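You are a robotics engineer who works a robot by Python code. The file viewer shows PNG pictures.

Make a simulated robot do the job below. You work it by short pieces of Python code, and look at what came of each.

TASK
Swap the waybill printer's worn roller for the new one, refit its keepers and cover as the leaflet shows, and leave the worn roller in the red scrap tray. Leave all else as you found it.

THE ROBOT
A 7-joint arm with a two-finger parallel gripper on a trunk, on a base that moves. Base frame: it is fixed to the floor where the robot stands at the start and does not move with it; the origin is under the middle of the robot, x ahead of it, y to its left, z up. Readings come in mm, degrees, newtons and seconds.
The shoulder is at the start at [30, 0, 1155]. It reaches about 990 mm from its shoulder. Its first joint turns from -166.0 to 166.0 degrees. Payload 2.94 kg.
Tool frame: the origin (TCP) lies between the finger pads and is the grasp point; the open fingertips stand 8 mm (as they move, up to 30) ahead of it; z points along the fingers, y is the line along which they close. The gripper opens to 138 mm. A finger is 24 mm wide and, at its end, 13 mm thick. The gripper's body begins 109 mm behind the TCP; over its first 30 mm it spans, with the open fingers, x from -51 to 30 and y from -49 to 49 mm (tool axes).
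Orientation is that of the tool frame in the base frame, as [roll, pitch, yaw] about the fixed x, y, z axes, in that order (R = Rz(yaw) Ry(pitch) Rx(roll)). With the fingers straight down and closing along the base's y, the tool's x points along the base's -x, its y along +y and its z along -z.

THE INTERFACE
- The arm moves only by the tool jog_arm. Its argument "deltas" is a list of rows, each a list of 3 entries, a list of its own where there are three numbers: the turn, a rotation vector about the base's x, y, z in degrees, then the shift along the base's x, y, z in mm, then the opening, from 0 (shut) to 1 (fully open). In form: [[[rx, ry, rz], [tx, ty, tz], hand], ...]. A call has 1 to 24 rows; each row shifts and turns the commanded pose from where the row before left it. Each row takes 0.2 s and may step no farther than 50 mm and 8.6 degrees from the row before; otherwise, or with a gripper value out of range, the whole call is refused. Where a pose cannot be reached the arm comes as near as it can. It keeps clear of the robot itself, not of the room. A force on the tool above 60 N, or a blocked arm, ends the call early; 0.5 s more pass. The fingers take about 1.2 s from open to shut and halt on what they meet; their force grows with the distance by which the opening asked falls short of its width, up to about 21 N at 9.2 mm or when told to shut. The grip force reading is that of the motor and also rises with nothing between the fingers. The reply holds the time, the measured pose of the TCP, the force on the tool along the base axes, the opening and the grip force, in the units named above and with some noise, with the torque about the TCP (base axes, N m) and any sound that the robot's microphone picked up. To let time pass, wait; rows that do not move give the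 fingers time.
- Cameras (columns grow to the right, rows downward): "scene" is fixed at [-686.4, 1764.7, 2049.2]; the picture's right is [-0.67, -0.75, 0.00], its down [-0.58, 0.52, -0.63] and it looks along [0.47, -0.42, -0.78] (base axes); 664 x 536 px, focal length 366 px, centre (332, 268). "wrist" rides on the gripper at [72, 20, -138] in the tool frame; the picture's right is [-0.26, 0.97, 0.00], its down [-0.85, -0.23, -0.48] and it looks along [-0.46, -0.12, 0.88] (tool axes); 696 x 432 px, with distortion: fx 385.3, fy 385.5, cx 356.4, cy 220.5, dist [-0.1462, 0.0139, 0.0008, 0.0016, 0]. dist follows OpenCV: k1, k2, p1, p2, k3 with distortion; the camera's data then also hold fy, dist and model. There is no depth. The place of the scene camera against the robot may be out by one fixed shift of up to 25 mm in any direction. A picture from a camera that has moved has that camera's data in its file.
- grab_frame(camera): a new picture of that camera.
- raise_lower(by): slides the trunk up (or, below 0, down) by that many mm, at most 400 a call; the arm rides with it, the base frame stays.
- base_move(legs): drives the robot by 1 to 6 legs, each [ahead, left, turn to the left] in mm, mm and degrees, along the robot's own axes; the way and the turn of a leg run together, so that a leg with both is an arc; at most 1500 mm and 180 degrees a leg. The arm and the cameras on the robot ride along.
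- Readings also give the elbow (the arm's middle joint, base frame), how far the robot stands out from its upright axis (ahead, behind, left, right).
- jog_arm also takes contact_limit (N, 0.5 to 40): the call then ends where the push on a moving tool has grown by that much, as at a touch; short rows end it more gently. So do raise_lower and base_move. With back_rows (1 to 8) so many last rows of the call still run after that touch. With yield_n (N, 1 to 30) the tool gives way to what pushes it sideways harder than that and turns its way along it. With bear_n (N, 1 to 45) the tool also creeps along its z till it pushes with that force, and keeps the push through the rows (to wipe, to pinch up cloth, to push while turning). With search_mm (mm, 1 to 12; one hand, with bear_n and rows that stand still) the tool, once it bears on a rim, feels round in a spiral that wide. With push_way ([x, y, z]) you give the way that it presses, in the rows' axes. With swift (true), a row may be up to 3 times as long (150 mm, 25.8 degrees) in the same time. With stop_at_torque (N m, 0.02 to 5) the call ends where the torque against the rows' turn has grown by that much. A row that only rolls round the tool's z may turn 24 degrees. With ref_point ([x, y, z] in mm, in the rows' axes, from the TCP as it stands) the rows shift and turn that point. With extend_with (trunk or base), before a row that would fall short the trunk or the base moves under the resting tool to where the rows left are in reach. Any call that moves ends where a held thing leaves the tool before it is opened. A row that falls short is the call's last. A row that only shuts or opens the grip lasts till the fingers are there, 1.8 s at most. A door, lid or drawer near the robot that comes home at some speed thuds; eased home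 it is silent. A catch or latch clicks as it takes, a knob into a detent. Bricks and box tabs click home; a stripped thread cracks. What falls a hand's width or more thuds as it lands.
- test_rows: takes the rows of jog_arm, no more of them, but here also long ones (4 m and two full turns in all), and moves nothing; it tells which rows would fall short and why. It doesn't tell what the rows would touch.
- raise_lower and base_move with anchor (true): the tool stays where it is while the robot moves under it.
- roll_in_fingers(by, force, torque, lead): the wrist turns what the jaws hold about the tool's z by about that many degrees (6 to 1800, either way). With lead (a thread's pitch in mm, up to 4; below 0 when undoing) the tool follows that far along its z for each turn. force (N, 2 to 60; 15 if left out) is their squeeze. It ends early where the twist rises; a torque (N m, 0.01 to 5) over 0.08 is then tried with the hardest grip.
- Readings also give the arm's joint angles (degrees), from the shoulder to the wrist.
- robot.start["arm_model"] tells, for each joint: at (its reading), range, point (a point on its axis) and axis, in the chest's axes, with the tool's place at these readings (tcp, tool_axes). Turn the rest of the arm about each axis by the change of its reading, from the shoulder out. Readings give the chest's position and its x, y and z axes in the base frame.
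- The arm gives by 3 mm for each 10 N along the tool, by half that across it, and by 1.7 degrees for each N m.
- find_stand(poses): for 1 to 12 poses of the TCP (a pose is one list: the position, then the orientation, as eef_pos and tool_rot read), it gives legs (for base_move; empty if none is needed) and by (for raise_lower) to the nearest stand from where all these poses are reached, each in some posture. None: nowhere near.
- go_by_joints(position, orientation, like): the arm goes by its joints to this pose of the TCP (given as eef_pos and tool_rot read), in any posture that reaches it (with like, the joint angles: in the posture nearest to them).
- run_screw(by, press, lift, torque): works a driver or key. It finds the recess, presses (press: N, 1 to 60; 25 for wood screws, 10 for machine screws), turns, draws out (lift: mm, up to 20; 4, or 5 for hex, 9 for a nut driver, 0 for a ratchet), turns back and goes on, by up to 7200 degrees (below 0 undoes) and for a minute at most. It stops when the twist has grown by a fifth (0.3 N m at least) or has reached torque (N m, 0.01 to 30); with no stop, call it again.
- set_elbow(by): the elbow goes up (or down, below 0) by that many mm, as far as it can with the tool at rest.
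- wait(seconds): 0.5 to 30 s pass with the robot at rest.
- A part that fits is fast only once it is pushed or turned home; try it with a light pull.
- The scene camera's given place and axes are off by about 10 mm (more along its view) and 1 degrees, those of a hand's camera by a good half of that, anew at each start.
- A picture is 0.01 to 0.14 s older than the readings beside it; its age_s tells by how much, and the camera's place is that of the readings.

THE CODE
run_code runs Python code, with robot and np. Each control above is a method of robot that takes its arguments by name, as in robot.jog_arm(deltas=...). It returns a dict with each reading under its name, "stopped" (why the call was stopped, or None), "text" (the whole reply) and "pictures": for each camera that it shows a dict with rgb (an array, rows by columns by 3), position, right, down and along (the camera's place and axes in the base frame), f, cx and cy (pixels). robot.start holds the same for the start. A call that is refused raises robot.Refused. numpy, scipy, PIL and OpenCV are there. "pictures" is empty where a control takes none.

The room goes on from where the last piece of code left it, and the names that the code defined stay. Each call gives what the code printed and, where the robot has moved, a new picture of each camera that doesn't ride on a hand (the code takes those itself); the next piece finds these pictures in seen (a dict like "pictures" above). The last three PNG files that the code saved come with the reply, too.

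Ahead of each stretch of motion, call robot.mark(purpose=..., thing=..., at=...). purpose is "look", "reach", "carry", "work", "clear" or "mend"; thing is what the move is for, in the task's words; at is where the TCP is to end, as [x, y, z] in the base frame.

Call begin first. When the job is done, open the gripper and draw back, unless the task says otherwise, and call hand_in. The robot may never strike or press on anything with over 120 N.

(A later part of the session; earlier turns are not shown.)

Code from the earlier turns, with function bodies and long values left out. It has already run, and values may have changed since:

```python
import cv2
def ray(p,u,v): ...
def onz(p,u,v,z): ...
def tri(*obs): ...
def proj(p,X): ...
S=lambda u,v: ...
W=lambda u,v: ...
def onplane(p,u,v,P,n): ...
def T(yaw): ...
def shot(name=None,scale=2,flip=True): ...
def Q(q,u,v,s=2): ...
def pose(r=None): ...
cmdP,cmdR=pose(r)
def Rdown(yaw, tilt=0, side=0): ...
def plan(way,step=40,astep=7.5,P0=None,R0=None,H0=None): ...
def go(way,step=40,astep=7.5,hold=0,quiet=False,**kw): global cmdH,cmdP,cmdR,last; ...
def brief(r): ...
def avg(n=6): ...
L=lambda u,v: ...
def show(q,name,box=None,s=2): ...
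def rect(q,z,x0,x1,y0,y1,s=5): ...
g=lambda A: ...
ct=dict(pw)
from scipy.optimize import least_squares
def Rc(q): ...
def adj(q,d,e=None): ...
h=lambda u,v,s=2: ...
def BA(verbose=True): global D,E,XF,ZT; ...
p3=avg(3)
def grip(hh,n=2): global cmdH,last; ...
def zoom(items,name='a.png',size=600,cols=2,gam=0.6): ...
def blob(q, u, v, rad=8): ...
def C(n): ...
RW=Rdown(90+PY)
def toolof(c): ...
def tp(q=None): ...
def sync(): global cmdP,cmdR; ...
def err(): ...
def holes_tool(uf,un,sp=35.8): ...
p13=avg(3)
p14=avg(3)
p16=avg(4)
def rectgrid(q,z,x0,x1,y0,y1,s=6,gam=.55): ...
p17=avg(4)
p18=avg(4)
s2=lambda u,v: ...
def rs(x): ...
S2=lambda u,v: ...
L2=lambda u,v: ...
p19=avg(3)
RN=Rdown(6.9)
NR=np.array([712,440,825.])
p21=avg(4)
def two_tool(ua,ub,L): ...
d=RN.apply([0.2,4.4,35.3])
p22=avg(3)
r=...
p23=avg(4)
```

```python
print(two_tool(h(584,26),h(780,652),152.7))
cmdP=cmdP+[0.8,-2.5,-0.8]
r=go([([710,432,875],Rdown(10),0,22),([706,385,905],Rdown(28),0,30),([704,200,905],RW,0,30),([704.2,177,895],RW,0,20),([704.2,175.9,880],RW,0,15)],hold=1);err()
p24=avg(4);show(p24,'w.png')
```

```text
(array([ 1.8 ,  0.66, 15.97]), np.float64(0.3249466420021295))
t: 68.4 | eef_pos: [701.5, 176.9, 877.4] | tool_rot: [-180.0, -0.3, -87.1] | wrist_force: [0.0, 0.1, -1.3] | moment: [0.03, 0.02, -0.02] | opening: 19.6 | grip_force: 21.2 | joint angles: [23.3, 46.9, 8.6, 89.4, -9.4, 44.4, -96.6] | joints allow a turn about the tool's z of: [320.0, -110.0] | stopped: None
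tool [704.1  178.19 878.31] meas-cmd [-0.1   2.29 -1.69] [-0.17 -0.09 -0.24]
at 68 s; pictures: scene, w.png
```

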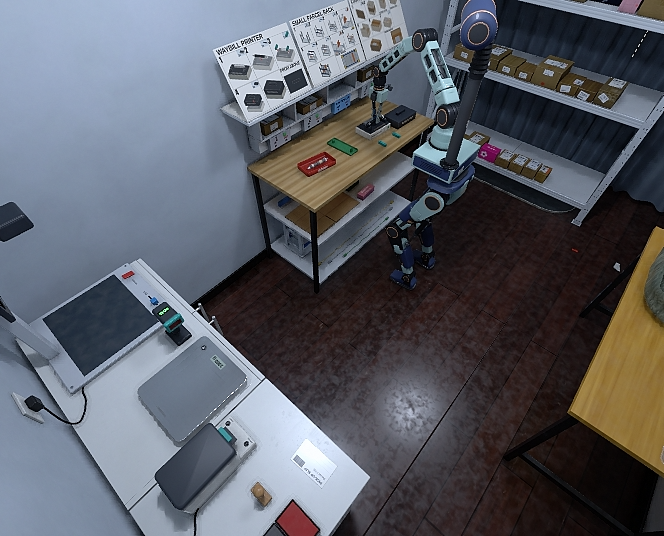

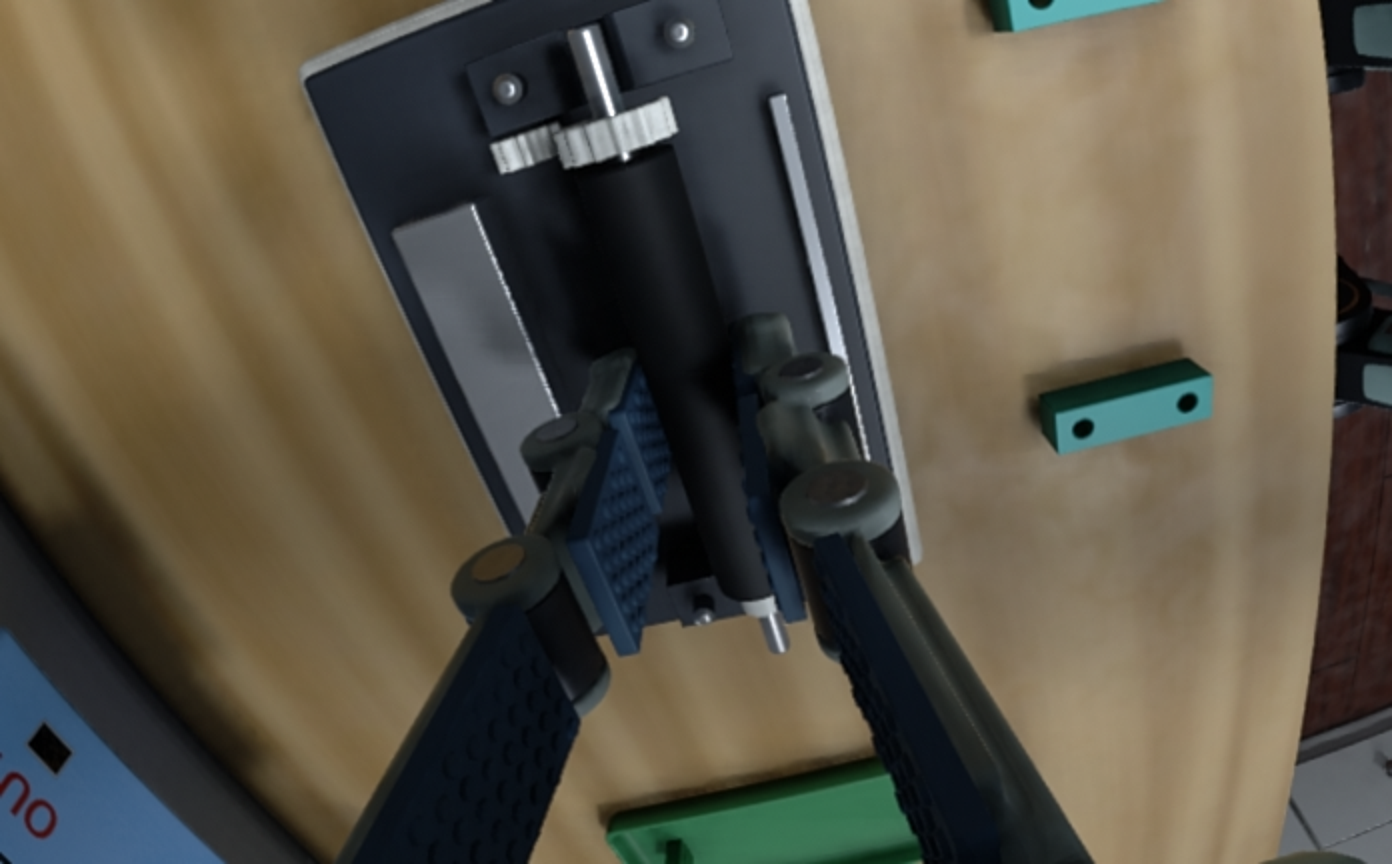

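```python
def gray(q): return cv2.cvtColor(q['rgb'],cv2.COLOR_RGB2GRAY).astype(np.float32)
def track(qa,uva,qb,guess,w=9,sr=6,scale=1.0):
    A=gray(qa)**.6;B=gray(qb)**.6;k=6
    def patch(I,c,half,sc):
        t=np.arange(-half*k,half*k+1)/k*sc;X,Y=np.meshgrid(c[0]+t,c[1]+t)
        return cv2.remap(I,X.astype(np.float32),Y.astype(np.float32),cv2.INTER_CUBIC,borderMode=cv2.BORDER_REPLICATE)
    T_=patch(A,uva,w,1/scale);S_=patch(B,guess,w+sr,1)
    m=cv2.matchTemplate(S_,T_,cv2.TM_CCOEFF_NORMED);j,i=np.unravel_index(m.argmax(),m.shape)
    return (guess[0]+i/k-sr,guess[1]+j/k-sr),m.max()
ref={'pRf':h(525,103),'pRn':h(694,48),'pLf':h(714,620),'head':h(491,215),'headB':h(409,240),'tear':h(791,109),'dFR':h(321,90)}
gz={'pRf':849,'pRn':849,'pLf':849,'head':839,'headB':839,'tear':835,'dFR':826}
c18=adj(p18,D);X18={k:onz(c18,*ref[k],gz[k]) for k in ref};print(X18)
def locate(q,X,refq,refuv,verbose=True,sr=8):
    c=adj(q,D);cr=adj(refq,D);ob={}
    for k in X:
        gu=proj(c,X[k])[0]
        sc=np.linalg.norm(X[k]-cr['position'])/np.linalg.norm(X[k]-c['position'])
        uv,s=track(refq,refuv[k],q,gu,scale=sc,sr=sr)
        if s>0.8: ob[k]=uv
    def rs(e):
        c=adj(q,D,e);return np.concatenate([(proj(c,X[k])[0]-ob[k])/.4 for k in ob]+[e[:3]/.12,e[3:]/3])
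    e=least_squares(rs,np.zeros(6),loss='soft_l1').x
    P,R=toolof(adj(q,D,e))
    if verbose: print(list(ob),(rs(e)[:-6]*.4).round(1),e)
    return P,R
for n,q in (('17',p17),('18',p18),('24',p24)):
    P_,R_=locate(q,X18,p18,ref);print(n,P_,R_.as_euler('xyz',degrees=True))
    if n=='17': P17,R17=P_,R_
    if n=='24': P24,R24=P_,R_
mw,_=two_tool(h(584,34),h(781,653),152.7);mn,_=two_tool(h(584,27),h(780,652),152.7)
seat=P17+R17.apply(mw);now=P24+R24.apply(mn);print(seat,now,seat-now,(R17*R24.inv()).as_rotvec(degrees=True))
```

```text
{'pRf': array([726.13, 106.48, 849.  ]), 'pRn': array([689.97, 104.45, 849.  ]), 'pLf': array([718.4 , 247.68, 849.  ]), 'head': array([744.09, 128.22, 839.  ]), 'headB': array([765.47, 128.83, 839.  ]), 'tear': array([672.59, 121.58, 835.  ]), 'dFR': array([779.89,  89.89, 826.  ])}
['pRf', 'pRn', 'pLf', 'head', 'headB', 'tear', 'dFR'] [ 0.  -0.1  0.   0.1 -0.1  0.1  0.1 -0.2 -0.1 -0.   0.   0.  -0.   0.1] [ 0.02 -0.   -0.04 -0.43  0.94 -0.97]
17 [703.6  175.7  859.89] [-179.98   -0.12  -87.  ]
['pRf', 'pRn', 'pLf', 'head', 'headB', 'tear', 'dFR'] [0. 0. 0. 0. 0. 0. 0. 0. 0. 0. 0. 0. 0. 0.] [0. 0. 0. 0. 0. 0.]
18 [704.65 174.2  880.88] [180.    -0.1  -87.04]
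['pRf', 'pRn', 'pLf', 'head', 'headB', 'tear', 'dFR'] [ 0.  -0.2  0.   0.1 -0.   0.   0.1  0.2  0.1  0.1 -0.2 -0.1 -0.1 -0.1] [ 0.   -0.01  0.02 -1.59 -0.36  0.58]
24 [702.5  177.84 878.89] [-179.91   -0.18  -87.13]
[703.26 175.11 843.04] [702.01 176.12 862.76] [  1.25  -1.01 -19.72] [0.06 0.08 0.13]
at 68 s; pictures: none, as the robot has not moved
```

```python
robot.mark(purpose='carry',thing='new roller',at=[703.7,176.8,859])
c0=cmdP.copy()
r=go([(c0+[1.35,-1.1,-4],Rdown(93.2),0,4),(c0+[1.35,-1.1,-25],None,0,2)],contact_limit=4);err()
p25=avg(4);show(p25,'w.png')
P_,R_=locate(p25,X18,p18,ref);print(P_,P_+R_.apply(mn)-seat)
```

```text
t: 71.0 | eef_pos: [705.2, 175.8, 862.3] | tool_rot: [-180.0, -0.2, -87.0] | wrist_force: [-0.5, 0.8, -0.1] | moment: [0.08, 0.04, 0.05] | opening: 19.6 | grip_force: 20.8 | joint angles: [23.4, 48.9, 8.5, 88.4, -9.7, 43.4, -96.7] | joints allow a turn about the tool's z of: [320.0, -110.0] | stopped in row 11: the force on the tool changed by as much as was asked; the commanded pose now lies on the row's line, as far along as the tool got | stopped: stopped in row 11: the force on the tool changed by as much as was asked; the commanded pose now lies on the row's line, as far along as the tool got
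tool [705.5  174.94 862.54] meas-cmd [ 0.3  -0.86  0.24] [ 0.08  0.03 -0.04]
['pRf', 'pRn', 'pLf', 'head', 'headB', 'tear', 'dFR'] [ 0.   0.   0.1 -0.1 -0.1  0.   0.   0.1  0.  -0.1 -0.  -0.1 -0.   0.2] [ 0.02 -0.01  0.02 -0.09  0.98  0.99]
[705.41 175.97 863.55] [ 1.63 -0.84  4.37]
at 71 s; pictures: scene, w.png
```

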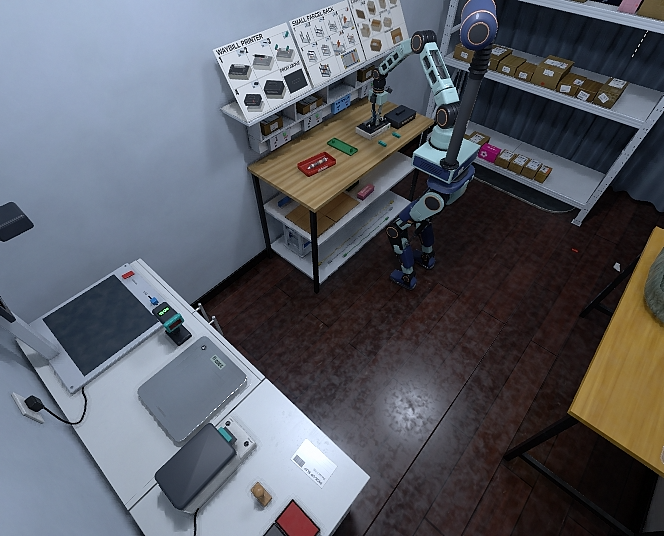

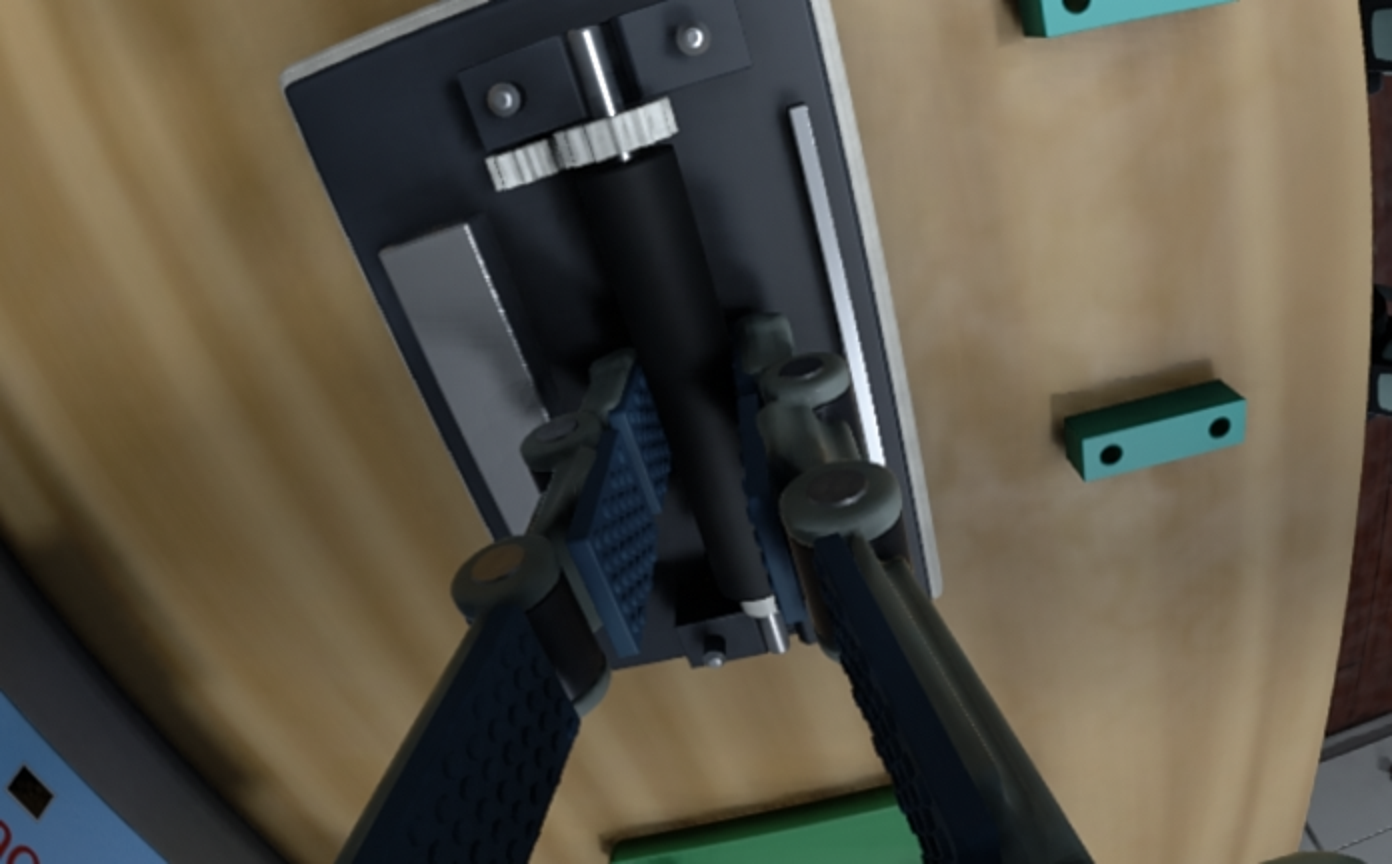

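```python
c0=cmdP.copy()
r=go([(c0+[-1.3,0.5,-1],None,0,2),(c0+[-1.3,0.5,-8],None,0,1.2)],contact_limit=6);err()
p26=avg(4);show(p26,'w.png')
P_,R_=locate(p26,X18,p18,ref);print(P_,P_+R_.apply(mn)-seat)
```

```text
t: 73.1 | eef_pos: [704.1, 175.8, 857.9] | tool_rot: [179.9, -0.2, -86.9] | wrist_force: [-2.4, 0.7, 0.1] | moment: [0.05, 0.04, 0.12] | opening: 19.6 | grip_force: 20.9 | joint angles: [23.3, 49.3, 8.5, 88.5, -9.9, 42.9, -96.6] | joints allow a turn about the tool's z of: [320.0, -110.0] | stopped in row 7: the force on the tool changed by as much as was asked; the commanded pose now lies on the row's line, as far along as the tool got | stopped: stopped in row 7: the force on the tool changed by as much as was asked; the commanded pose now lies on the row's line, as far along as the tool got
tool [705.14 175.91 859.02] meas-cmd [1.04 0.11 1.12] [ 0.05 -0.15  0.06]
['pRf', 'pRn', 'pLf', 'head', 'headB', 'tear', 'dFR'] [-0.1 -0.  -0.   0.1 -0.1  0.  -0.1 -0.1  0.   0.1  0.1 -0.   0.1 -0. ] [ 0.02  0.03 -0.05 -0.63  0.79  0.14]
[704.5  176.72 859.17] [ 0.74 -0.1  -0.01]
at 73 s; pictures: scene, w.png
```

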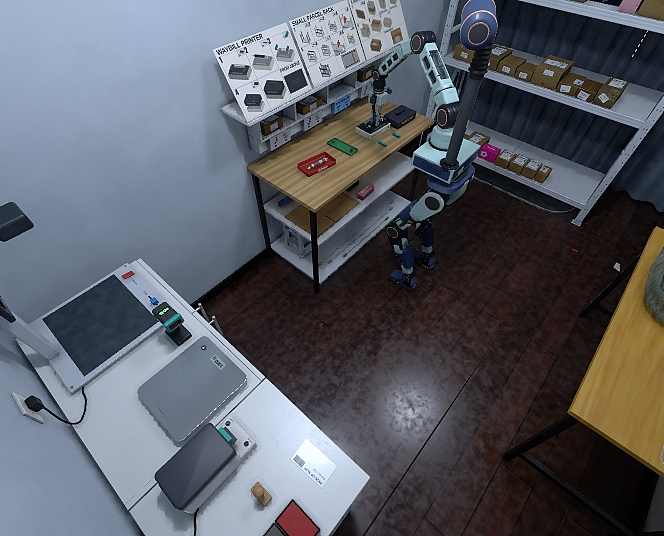

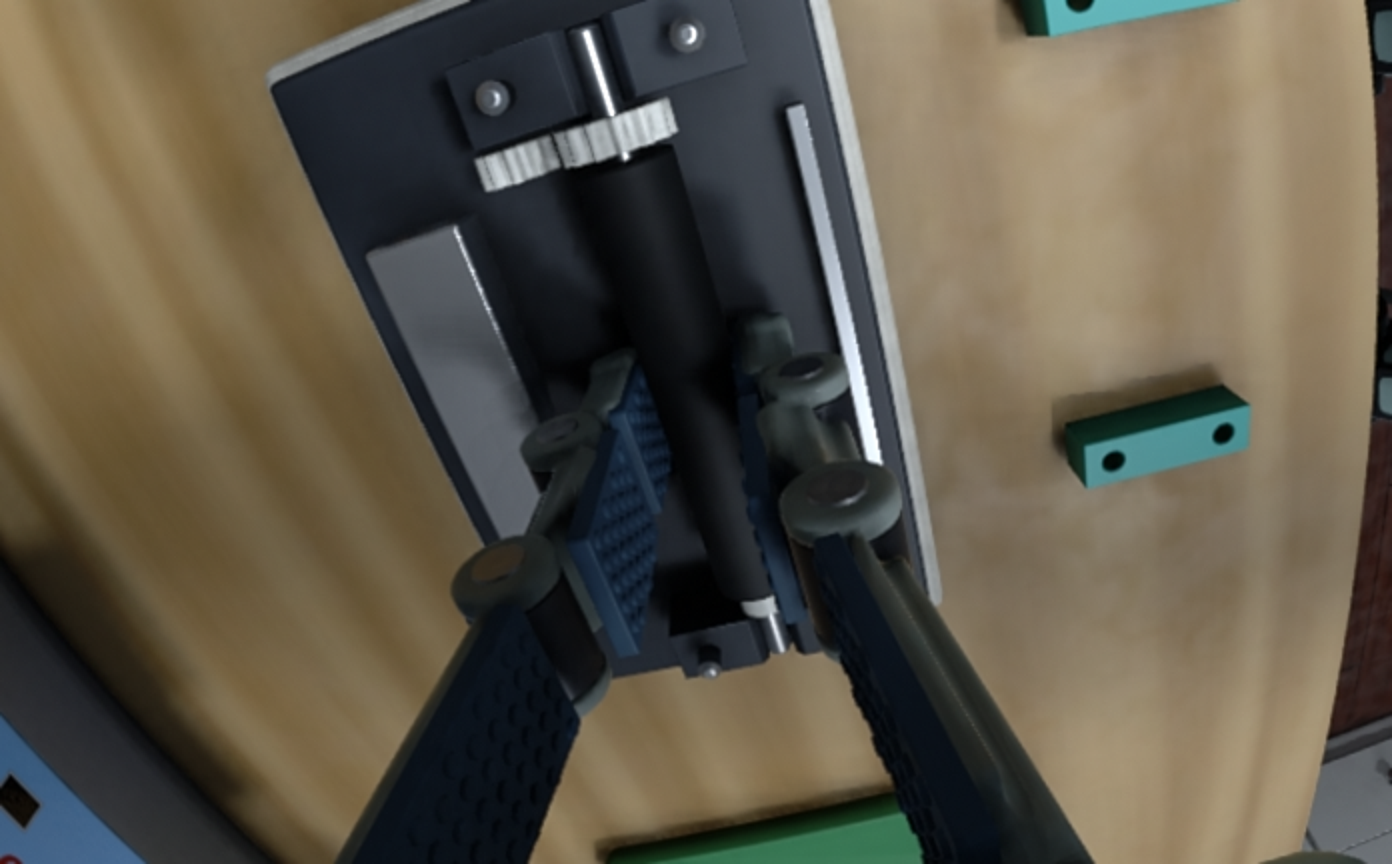

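```python
cmdP=np.array([704.3,176.2,858.6])
robot.mark(purpose='clear',thing='new roller',at=[700,178,900])
r=grip(0.25,1)
r=go([(cmdP+[0,0,34],None,0.25,17)],quiet=True)
p27=avg(3);show(p27,'w0.png')
robot.mark(purpose='reach',thing='left keeper',at=[574,241,812])
r=go([([680,188,904],RW,0.32),([600,230,898],RW,0.5),([576,240,870],RW,0.52),([574,241,834],RW,0.52,20)],step=32,hold=1);err()
p28=avg(3);show(p28,'w.png')
```

```text
t: 73.7 | eef_pos: [705.5, 174.1, 858.4] | tool_rot: [179.9, -0.2, -86.9] | wrist_force: [0.7, 0.7, 0.4] | mean force: [-1.21, 0.69, 0.04] | moment: [0.04, 0.03, 0.03] | opening: 34.4 | grip_force: 0.0 | joint angles: [23.3, 49.4, 8.5, 88.3, -9.9, 43.0, -96.6] | joints allow a turn about the tool's z of: [320.0, -110.0] | stopped: None
t: 76.7 | eef_pos: [571.7, 238.2, 834.0] | tool_rot: [-180.0, 0.0, -87.0] | wrist_force: [0.6, -0.1, -0.3] | moment: [0.03, 0.0, 0.01] | opening: 71.9 | grip_force: 0.2 | joint angles: [18.7, 38.6, 7.4, 119.2, -12.0, 22.9, -88.0] | joints allow a turn about the tool's z of: [330.0, -130.0] | stopped: None
tool [573.48 238.96 833.86] meas-cmd [-0.52 -2.04 -0.14] [ 0.11 -0.1   0.09]
at 77 s; pictures: scene, w0.png, w.png
```

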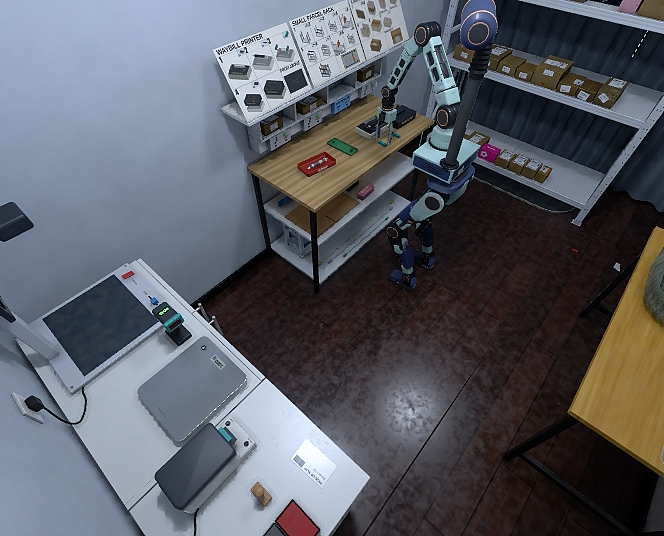

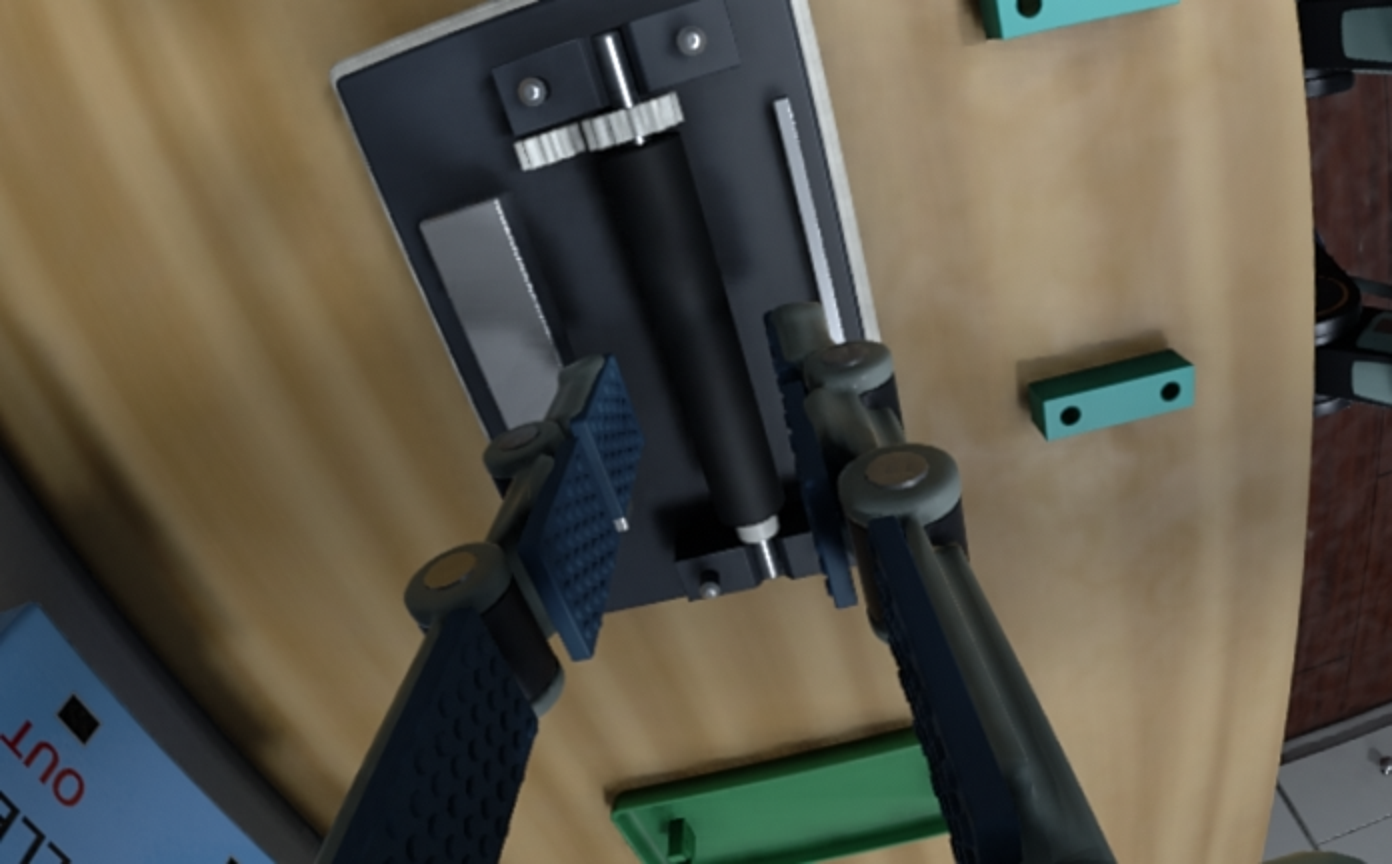

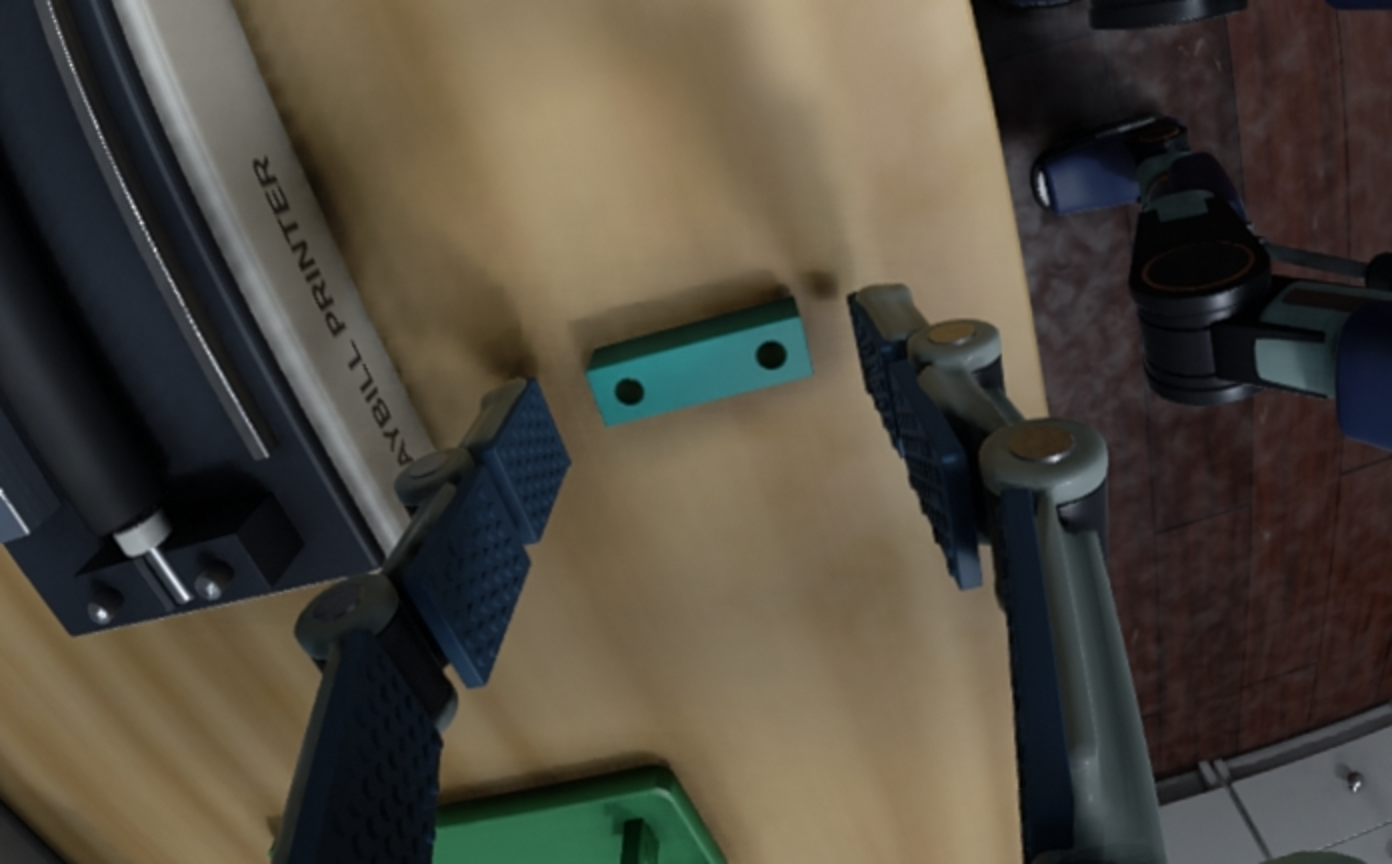

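```python
m,yw=holes_tool(blob(p28,314,195,10),blob(p28,385,177,10));print(m,yw)
m13,y13=holes_tool(blob(p13,311,212,11),blob(p13,390,191,11));print(m13,y13)
d=RW.apply(m-[0.2,0.4,16.3])
r=go([(cmdP+d,None,0.5,11)],quiet=True)
r=grip(0,2);err()
p29=avg(3);print(holes_tool(blob(p29,311,212,11),blob(p29,390,191,11)))
if 52<r['opening']<56:
    P_,_=tp();cmdP=(P_+np.array(r['eef_pos']))/2
    robot.mark(purpose='carry',thing='left keeper',at=[700,244.5,877])
    r=go([([575,241,865],None,0,27),([595,242,897],None,0,38),([688,244,902],None,0,31),([699.8,244.3,892],None,0,16)],hold=1);err()
p30=avg(4);show(p30,'w.png');show(p13,'w0.png')
```

```text
[-1.47 -1.26 37.33] -0.21011119171660042
[ 1.02  0.68 15.35] -0.4747914274334597
t: 78.7 | eef_pos: [574.3, 240.3, 811.6] | tool_rot: [180.0, 0.0, -86.8] | wrist_force: [-0.3, -0.1, -0.3] | mean force: [0.01, 0.0, -0.04] | moment: [-0.04, -0.01, 0.01] | opening: 54.1 | grip_force: 20.3 | joint angles: [17.8, 41.7, 6.6, 118.3, -12.6, 20.7, -87.2] | joints allow a turn about the tool's z of: [330.0, -130.0] | stopped: None
tool [575.31 241.43 813.19] meas-cmd [-0.26 -1.32  0.22] [ 0.06 -0.03  0.02]
(array([ 0.24,  0.34, 16.61]), np.float64(-0.15159534322131885))
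t: 81.0 | eef_pos: [698.3, 244.6, 892.8] | tool_rot: [-179.9, 0.0, -86.8] | wrist_force: [-0.7, 0.6, -1.7] | moment: [-0.04, 0.02, 0.02] | opening: 54.1 | grip_force: 20.8 | joint angles: [17.0, 44.0, 9.3, 92.1, -9.3, 44.6, -89.9] | joints allow a turn about the tool's z of: [310.0, -120.0] | stopped: None
tool [700.46 245.59 893.87] meas-cmd [0.66 1.29 1.87] [ 0.04 -0.07  0.05]
at 81 s; pictures: scene, w.png, w0.png
```

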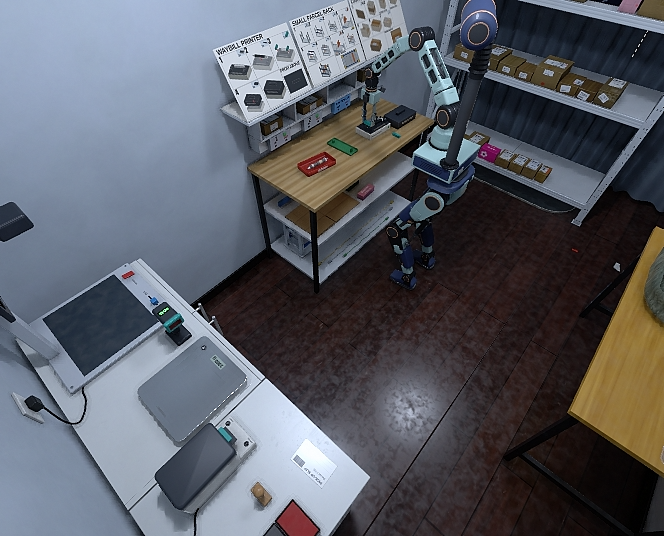

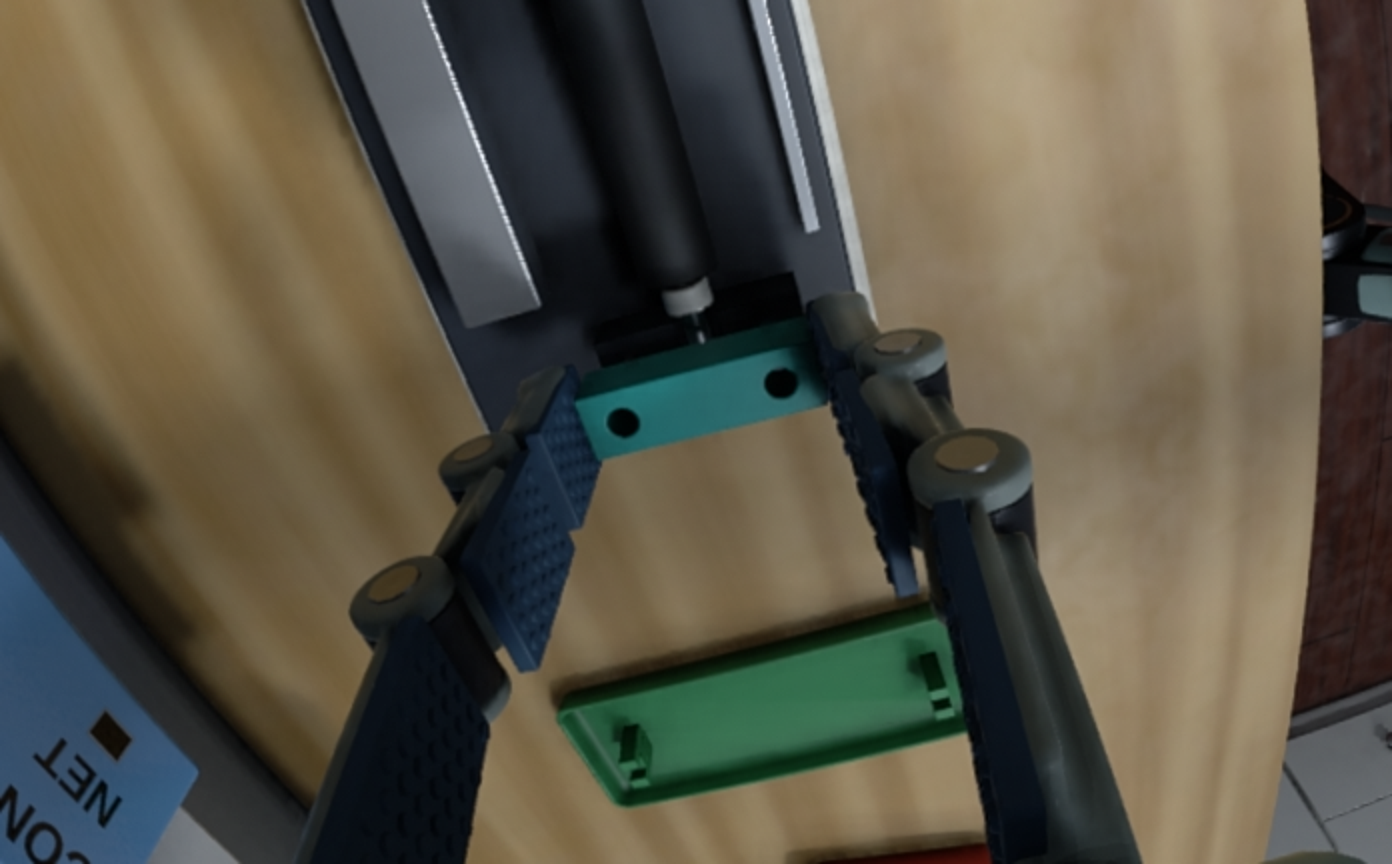

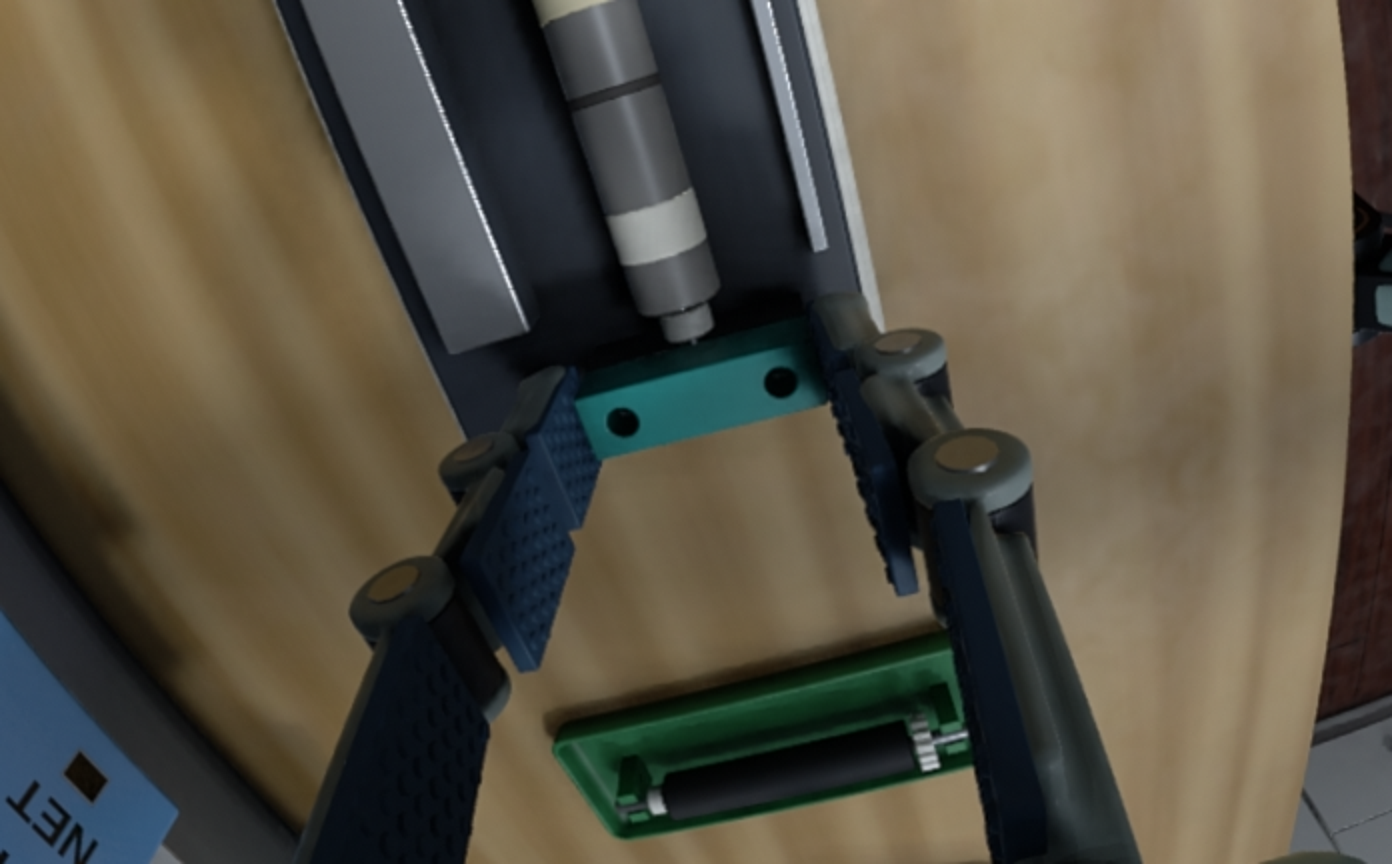

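```python
c14=adj(p14,D)
refL={'head':h(543,312),'headB':h(470,333),'tear':h(810,237),'net':h(115,738),'gFR':h(560,714)}
gzL={'head':839,'headB':839,'tear':835,'gFR':790}
XL={k:onz(c14,*refL[k],gzL[k]) for k in gzL}
XL['net']=tri((c14,*refL['net']),(adj(p18,D),*h(64,750)),(adj(p3,D),*h(283,838)))[0];print(XL)
res={}
for n,q in (('13',p13),('14',p14),('30',p30)):
    res[n]=locate(q,XL,p14,refL);print(n,res[n][0],res[n][1].as_euler('xyz',degrees=True))
kL=np.array([0.3,0.35,16.6+15])
seatL=res['13'][0]+res['13'][1].apply(kL);nowL=res['30'][0]+res['30'][1].apply(kL);print(seatL,nowL,seatL-nowL,(res['13'][1]*res['30'][1].inv()).as_rotvec(degrees=True))
```

```text
{'head': array([738.75, 226.74, 839.  ]), 'headB': array([759.87, 227.79, 839.  ]), 'tear': array([667.95, 223.58, 835.  ]), 'gFR': array([808.6 , 419.19, 790.  ]), 'net': array([786.7 , 198.61, 965.52])}
['head', 'headB', 'tear', 'gFR'] [ 0.1  0.2 -0.1 -0.  -0.  -0.1 -0.  -0.1] [-0.04  0.    0.01  0.33  0.54 -1.36]
13 [700.48 244.78 876.63] [-179.79   -0.39  -87.01]
['head', 'headB', 'tear', 'gFR'] [0. 0. 0. 0. 0. 0. 0. 0.] [0. 0. 0. 0. 0. 0.]
14 [699.45 244.07 893.61] [-179.73   -0.47  -86.97]
['head', 'headB', 'tear', 'gFR'] [-0.   0.  -0.  -0.1  0.   0.1 -0.  -0.1] [-0.02  0.02 -0.03 -0.13 -0.07 -1.53]
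30 [700.32 245.45 892.31] [-179.95    0.01  -86.88]
[700.28 244.25 845.03] [700.01 245.14 860.71] [  0.26  -0.89 -15.68] [-0.4  -0.18 -0.13]
at 81 s; pictures: none, as the robot has not moved
```

```python
robot.mark(purpose='work',thing='left keeper',at=[700.3,244.6,876.5])
c0=cmdP.copy()
r=go([(c0+[0.1,-0.8,-5],None,0,5),(c0+[0.1,-0.8,-22],None,0,1.7)],contact_limit=9);err()
p31=avg(4);show(p31,'w.png')
P_,R_=locate(p31,XL,p14,refL);print(P_+R_.apply(kL)-seatL,holes_tool(blob(p31,311,212,11),blob(p31,390,191,11)))
```

```text
t: 83.9 | eef_pos: [699.2, 243.3, 876.8] | tool_rot: [180.0, -0.1, -86.8] | wrist_force: [-2.2, -1.8, 2.0] | moment: [-0.02, 0.01, 0.02] | opening: 54.1 | grip_force: 21.2 | joint angles: [16.9, 45.8, 9.1, 91.9, -9.7, 43.1, -89.7] | joints allow a turn about the tool's z of: [310.0, -120.0] | heard: snap | stopped in row 12: the force on the tool changed by as much as was asked; the commanded pose now lies on the row's line, as far along as the tool got | stopped: stopped in row 12: the force on the tool changed by as much as was asked; the commanded pose now lies on the row's line, as far along as the tool got
tool [700.31 244.27 877.6 ] meas-cmd [1.11 0.97 0.8 ] [ 0.17 -0.   -0.04]
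['head', 'headB', 'tear', 'gFR'] [ 0.2  0.2 -0.2 -0.   0.  -0.1 -0.1 -0.2] [-0.06  0.   -0.04  0.25  0.34 -0.74]
[-0.01 -0.1   0.16] (array([ 0.82,  0.68, 15.53]), np.float64(-0.3333627053137479))
at 84 s; pictures: scene, w.png
```

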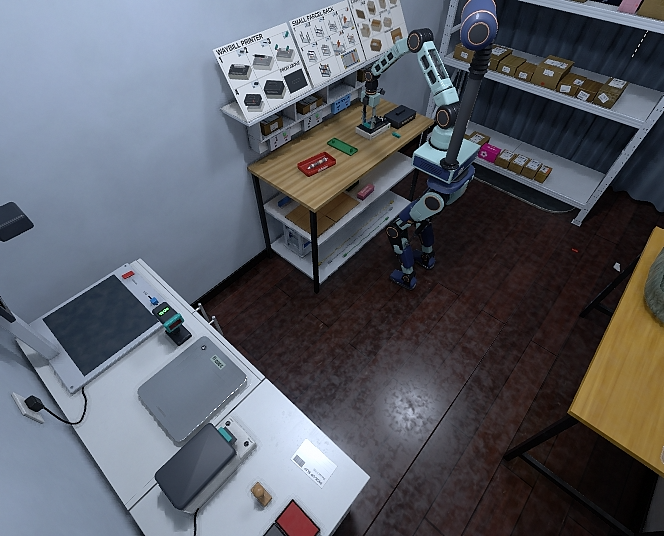

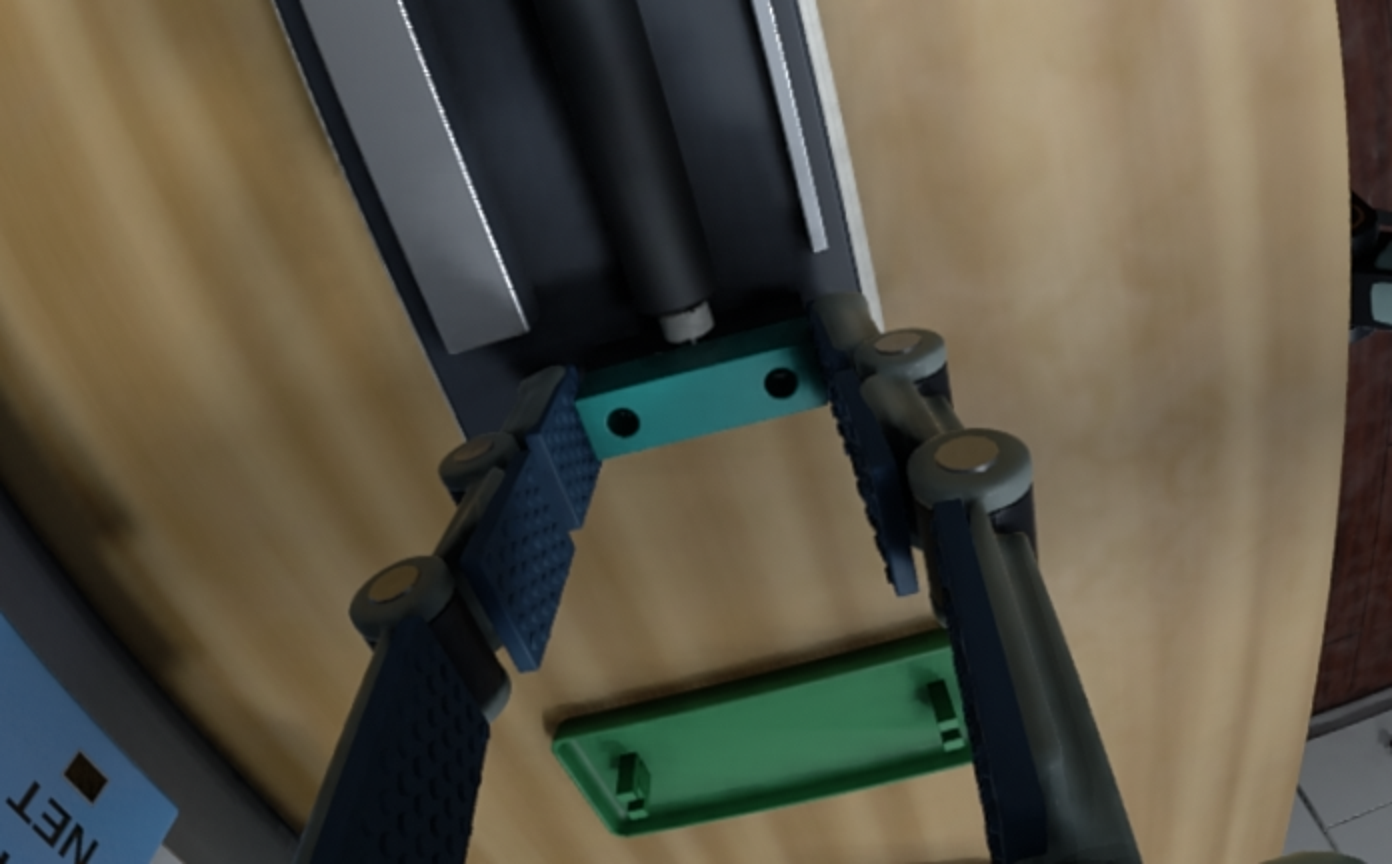

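```python
cmdP=np.array([700.0,244.0,877.])
robot.mark(purpose='clear',thing='left keeper',at=[695,238,905])
r=grip(0.52,1)
r=go([(cmdP+[0,0,24],None,0.52,12)],quiet=True)
p32=avg(3);show(p32,'w0.png')
robot.mark(purpose='reach',thing='right keeper',at=[580.5,109.5,812])
r=go([([680,222,908],RW,0.52),([598,128,898],RW,0.52),([582,111,870],RW,0.52),([580.5,109.8,834],RW,0.52,20)],step=35,hold=1);err()
p33=avg(3);show(p33,'w.png')
```

```text
t: 84.4 | eef_pos: [700.0, 243.5, 875.5] | tool_rot: [180.0, -0.1, -86.8] | wrist_force: [-0.5, -0.5, 0.3] | mean force: [-0.6, 0.11, 0.65] | moment: [-0.02, 0.02, 0.01] | opening: 71.1 | grip_force: 0.0 | joint angles: [16.8, 45.9, 9.1, 91.8, -9.7, 43.0, -89.6] | joints allow a turn about the tool's z of: [310.0, -120.0] | stopped: None
t: 87.6 | eef_pos: [580.5, 110.9, 832.1] | tool_rot: [179.8, 0.2, -87.3] | wrist_force: [0.1, 1.2, -0.7] | moment: [-0.03, 0.01, 0.01] | opening: 71.1 | grip_force: 0.1 | joint angles: [35.2, 42.0, 8.0, 111.1, -11.5, 27.7, -104.7] | joints allow a turn about the tool's z of: [340.0, -110.0] | stopped: None
tool [581.33 110.56 833.03] meas-cmd [ 0.83  0.76 -0.97] [ 0.13  0.12 -0.44]
at 88 s; pictures: scene, w0.png, w.png
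```

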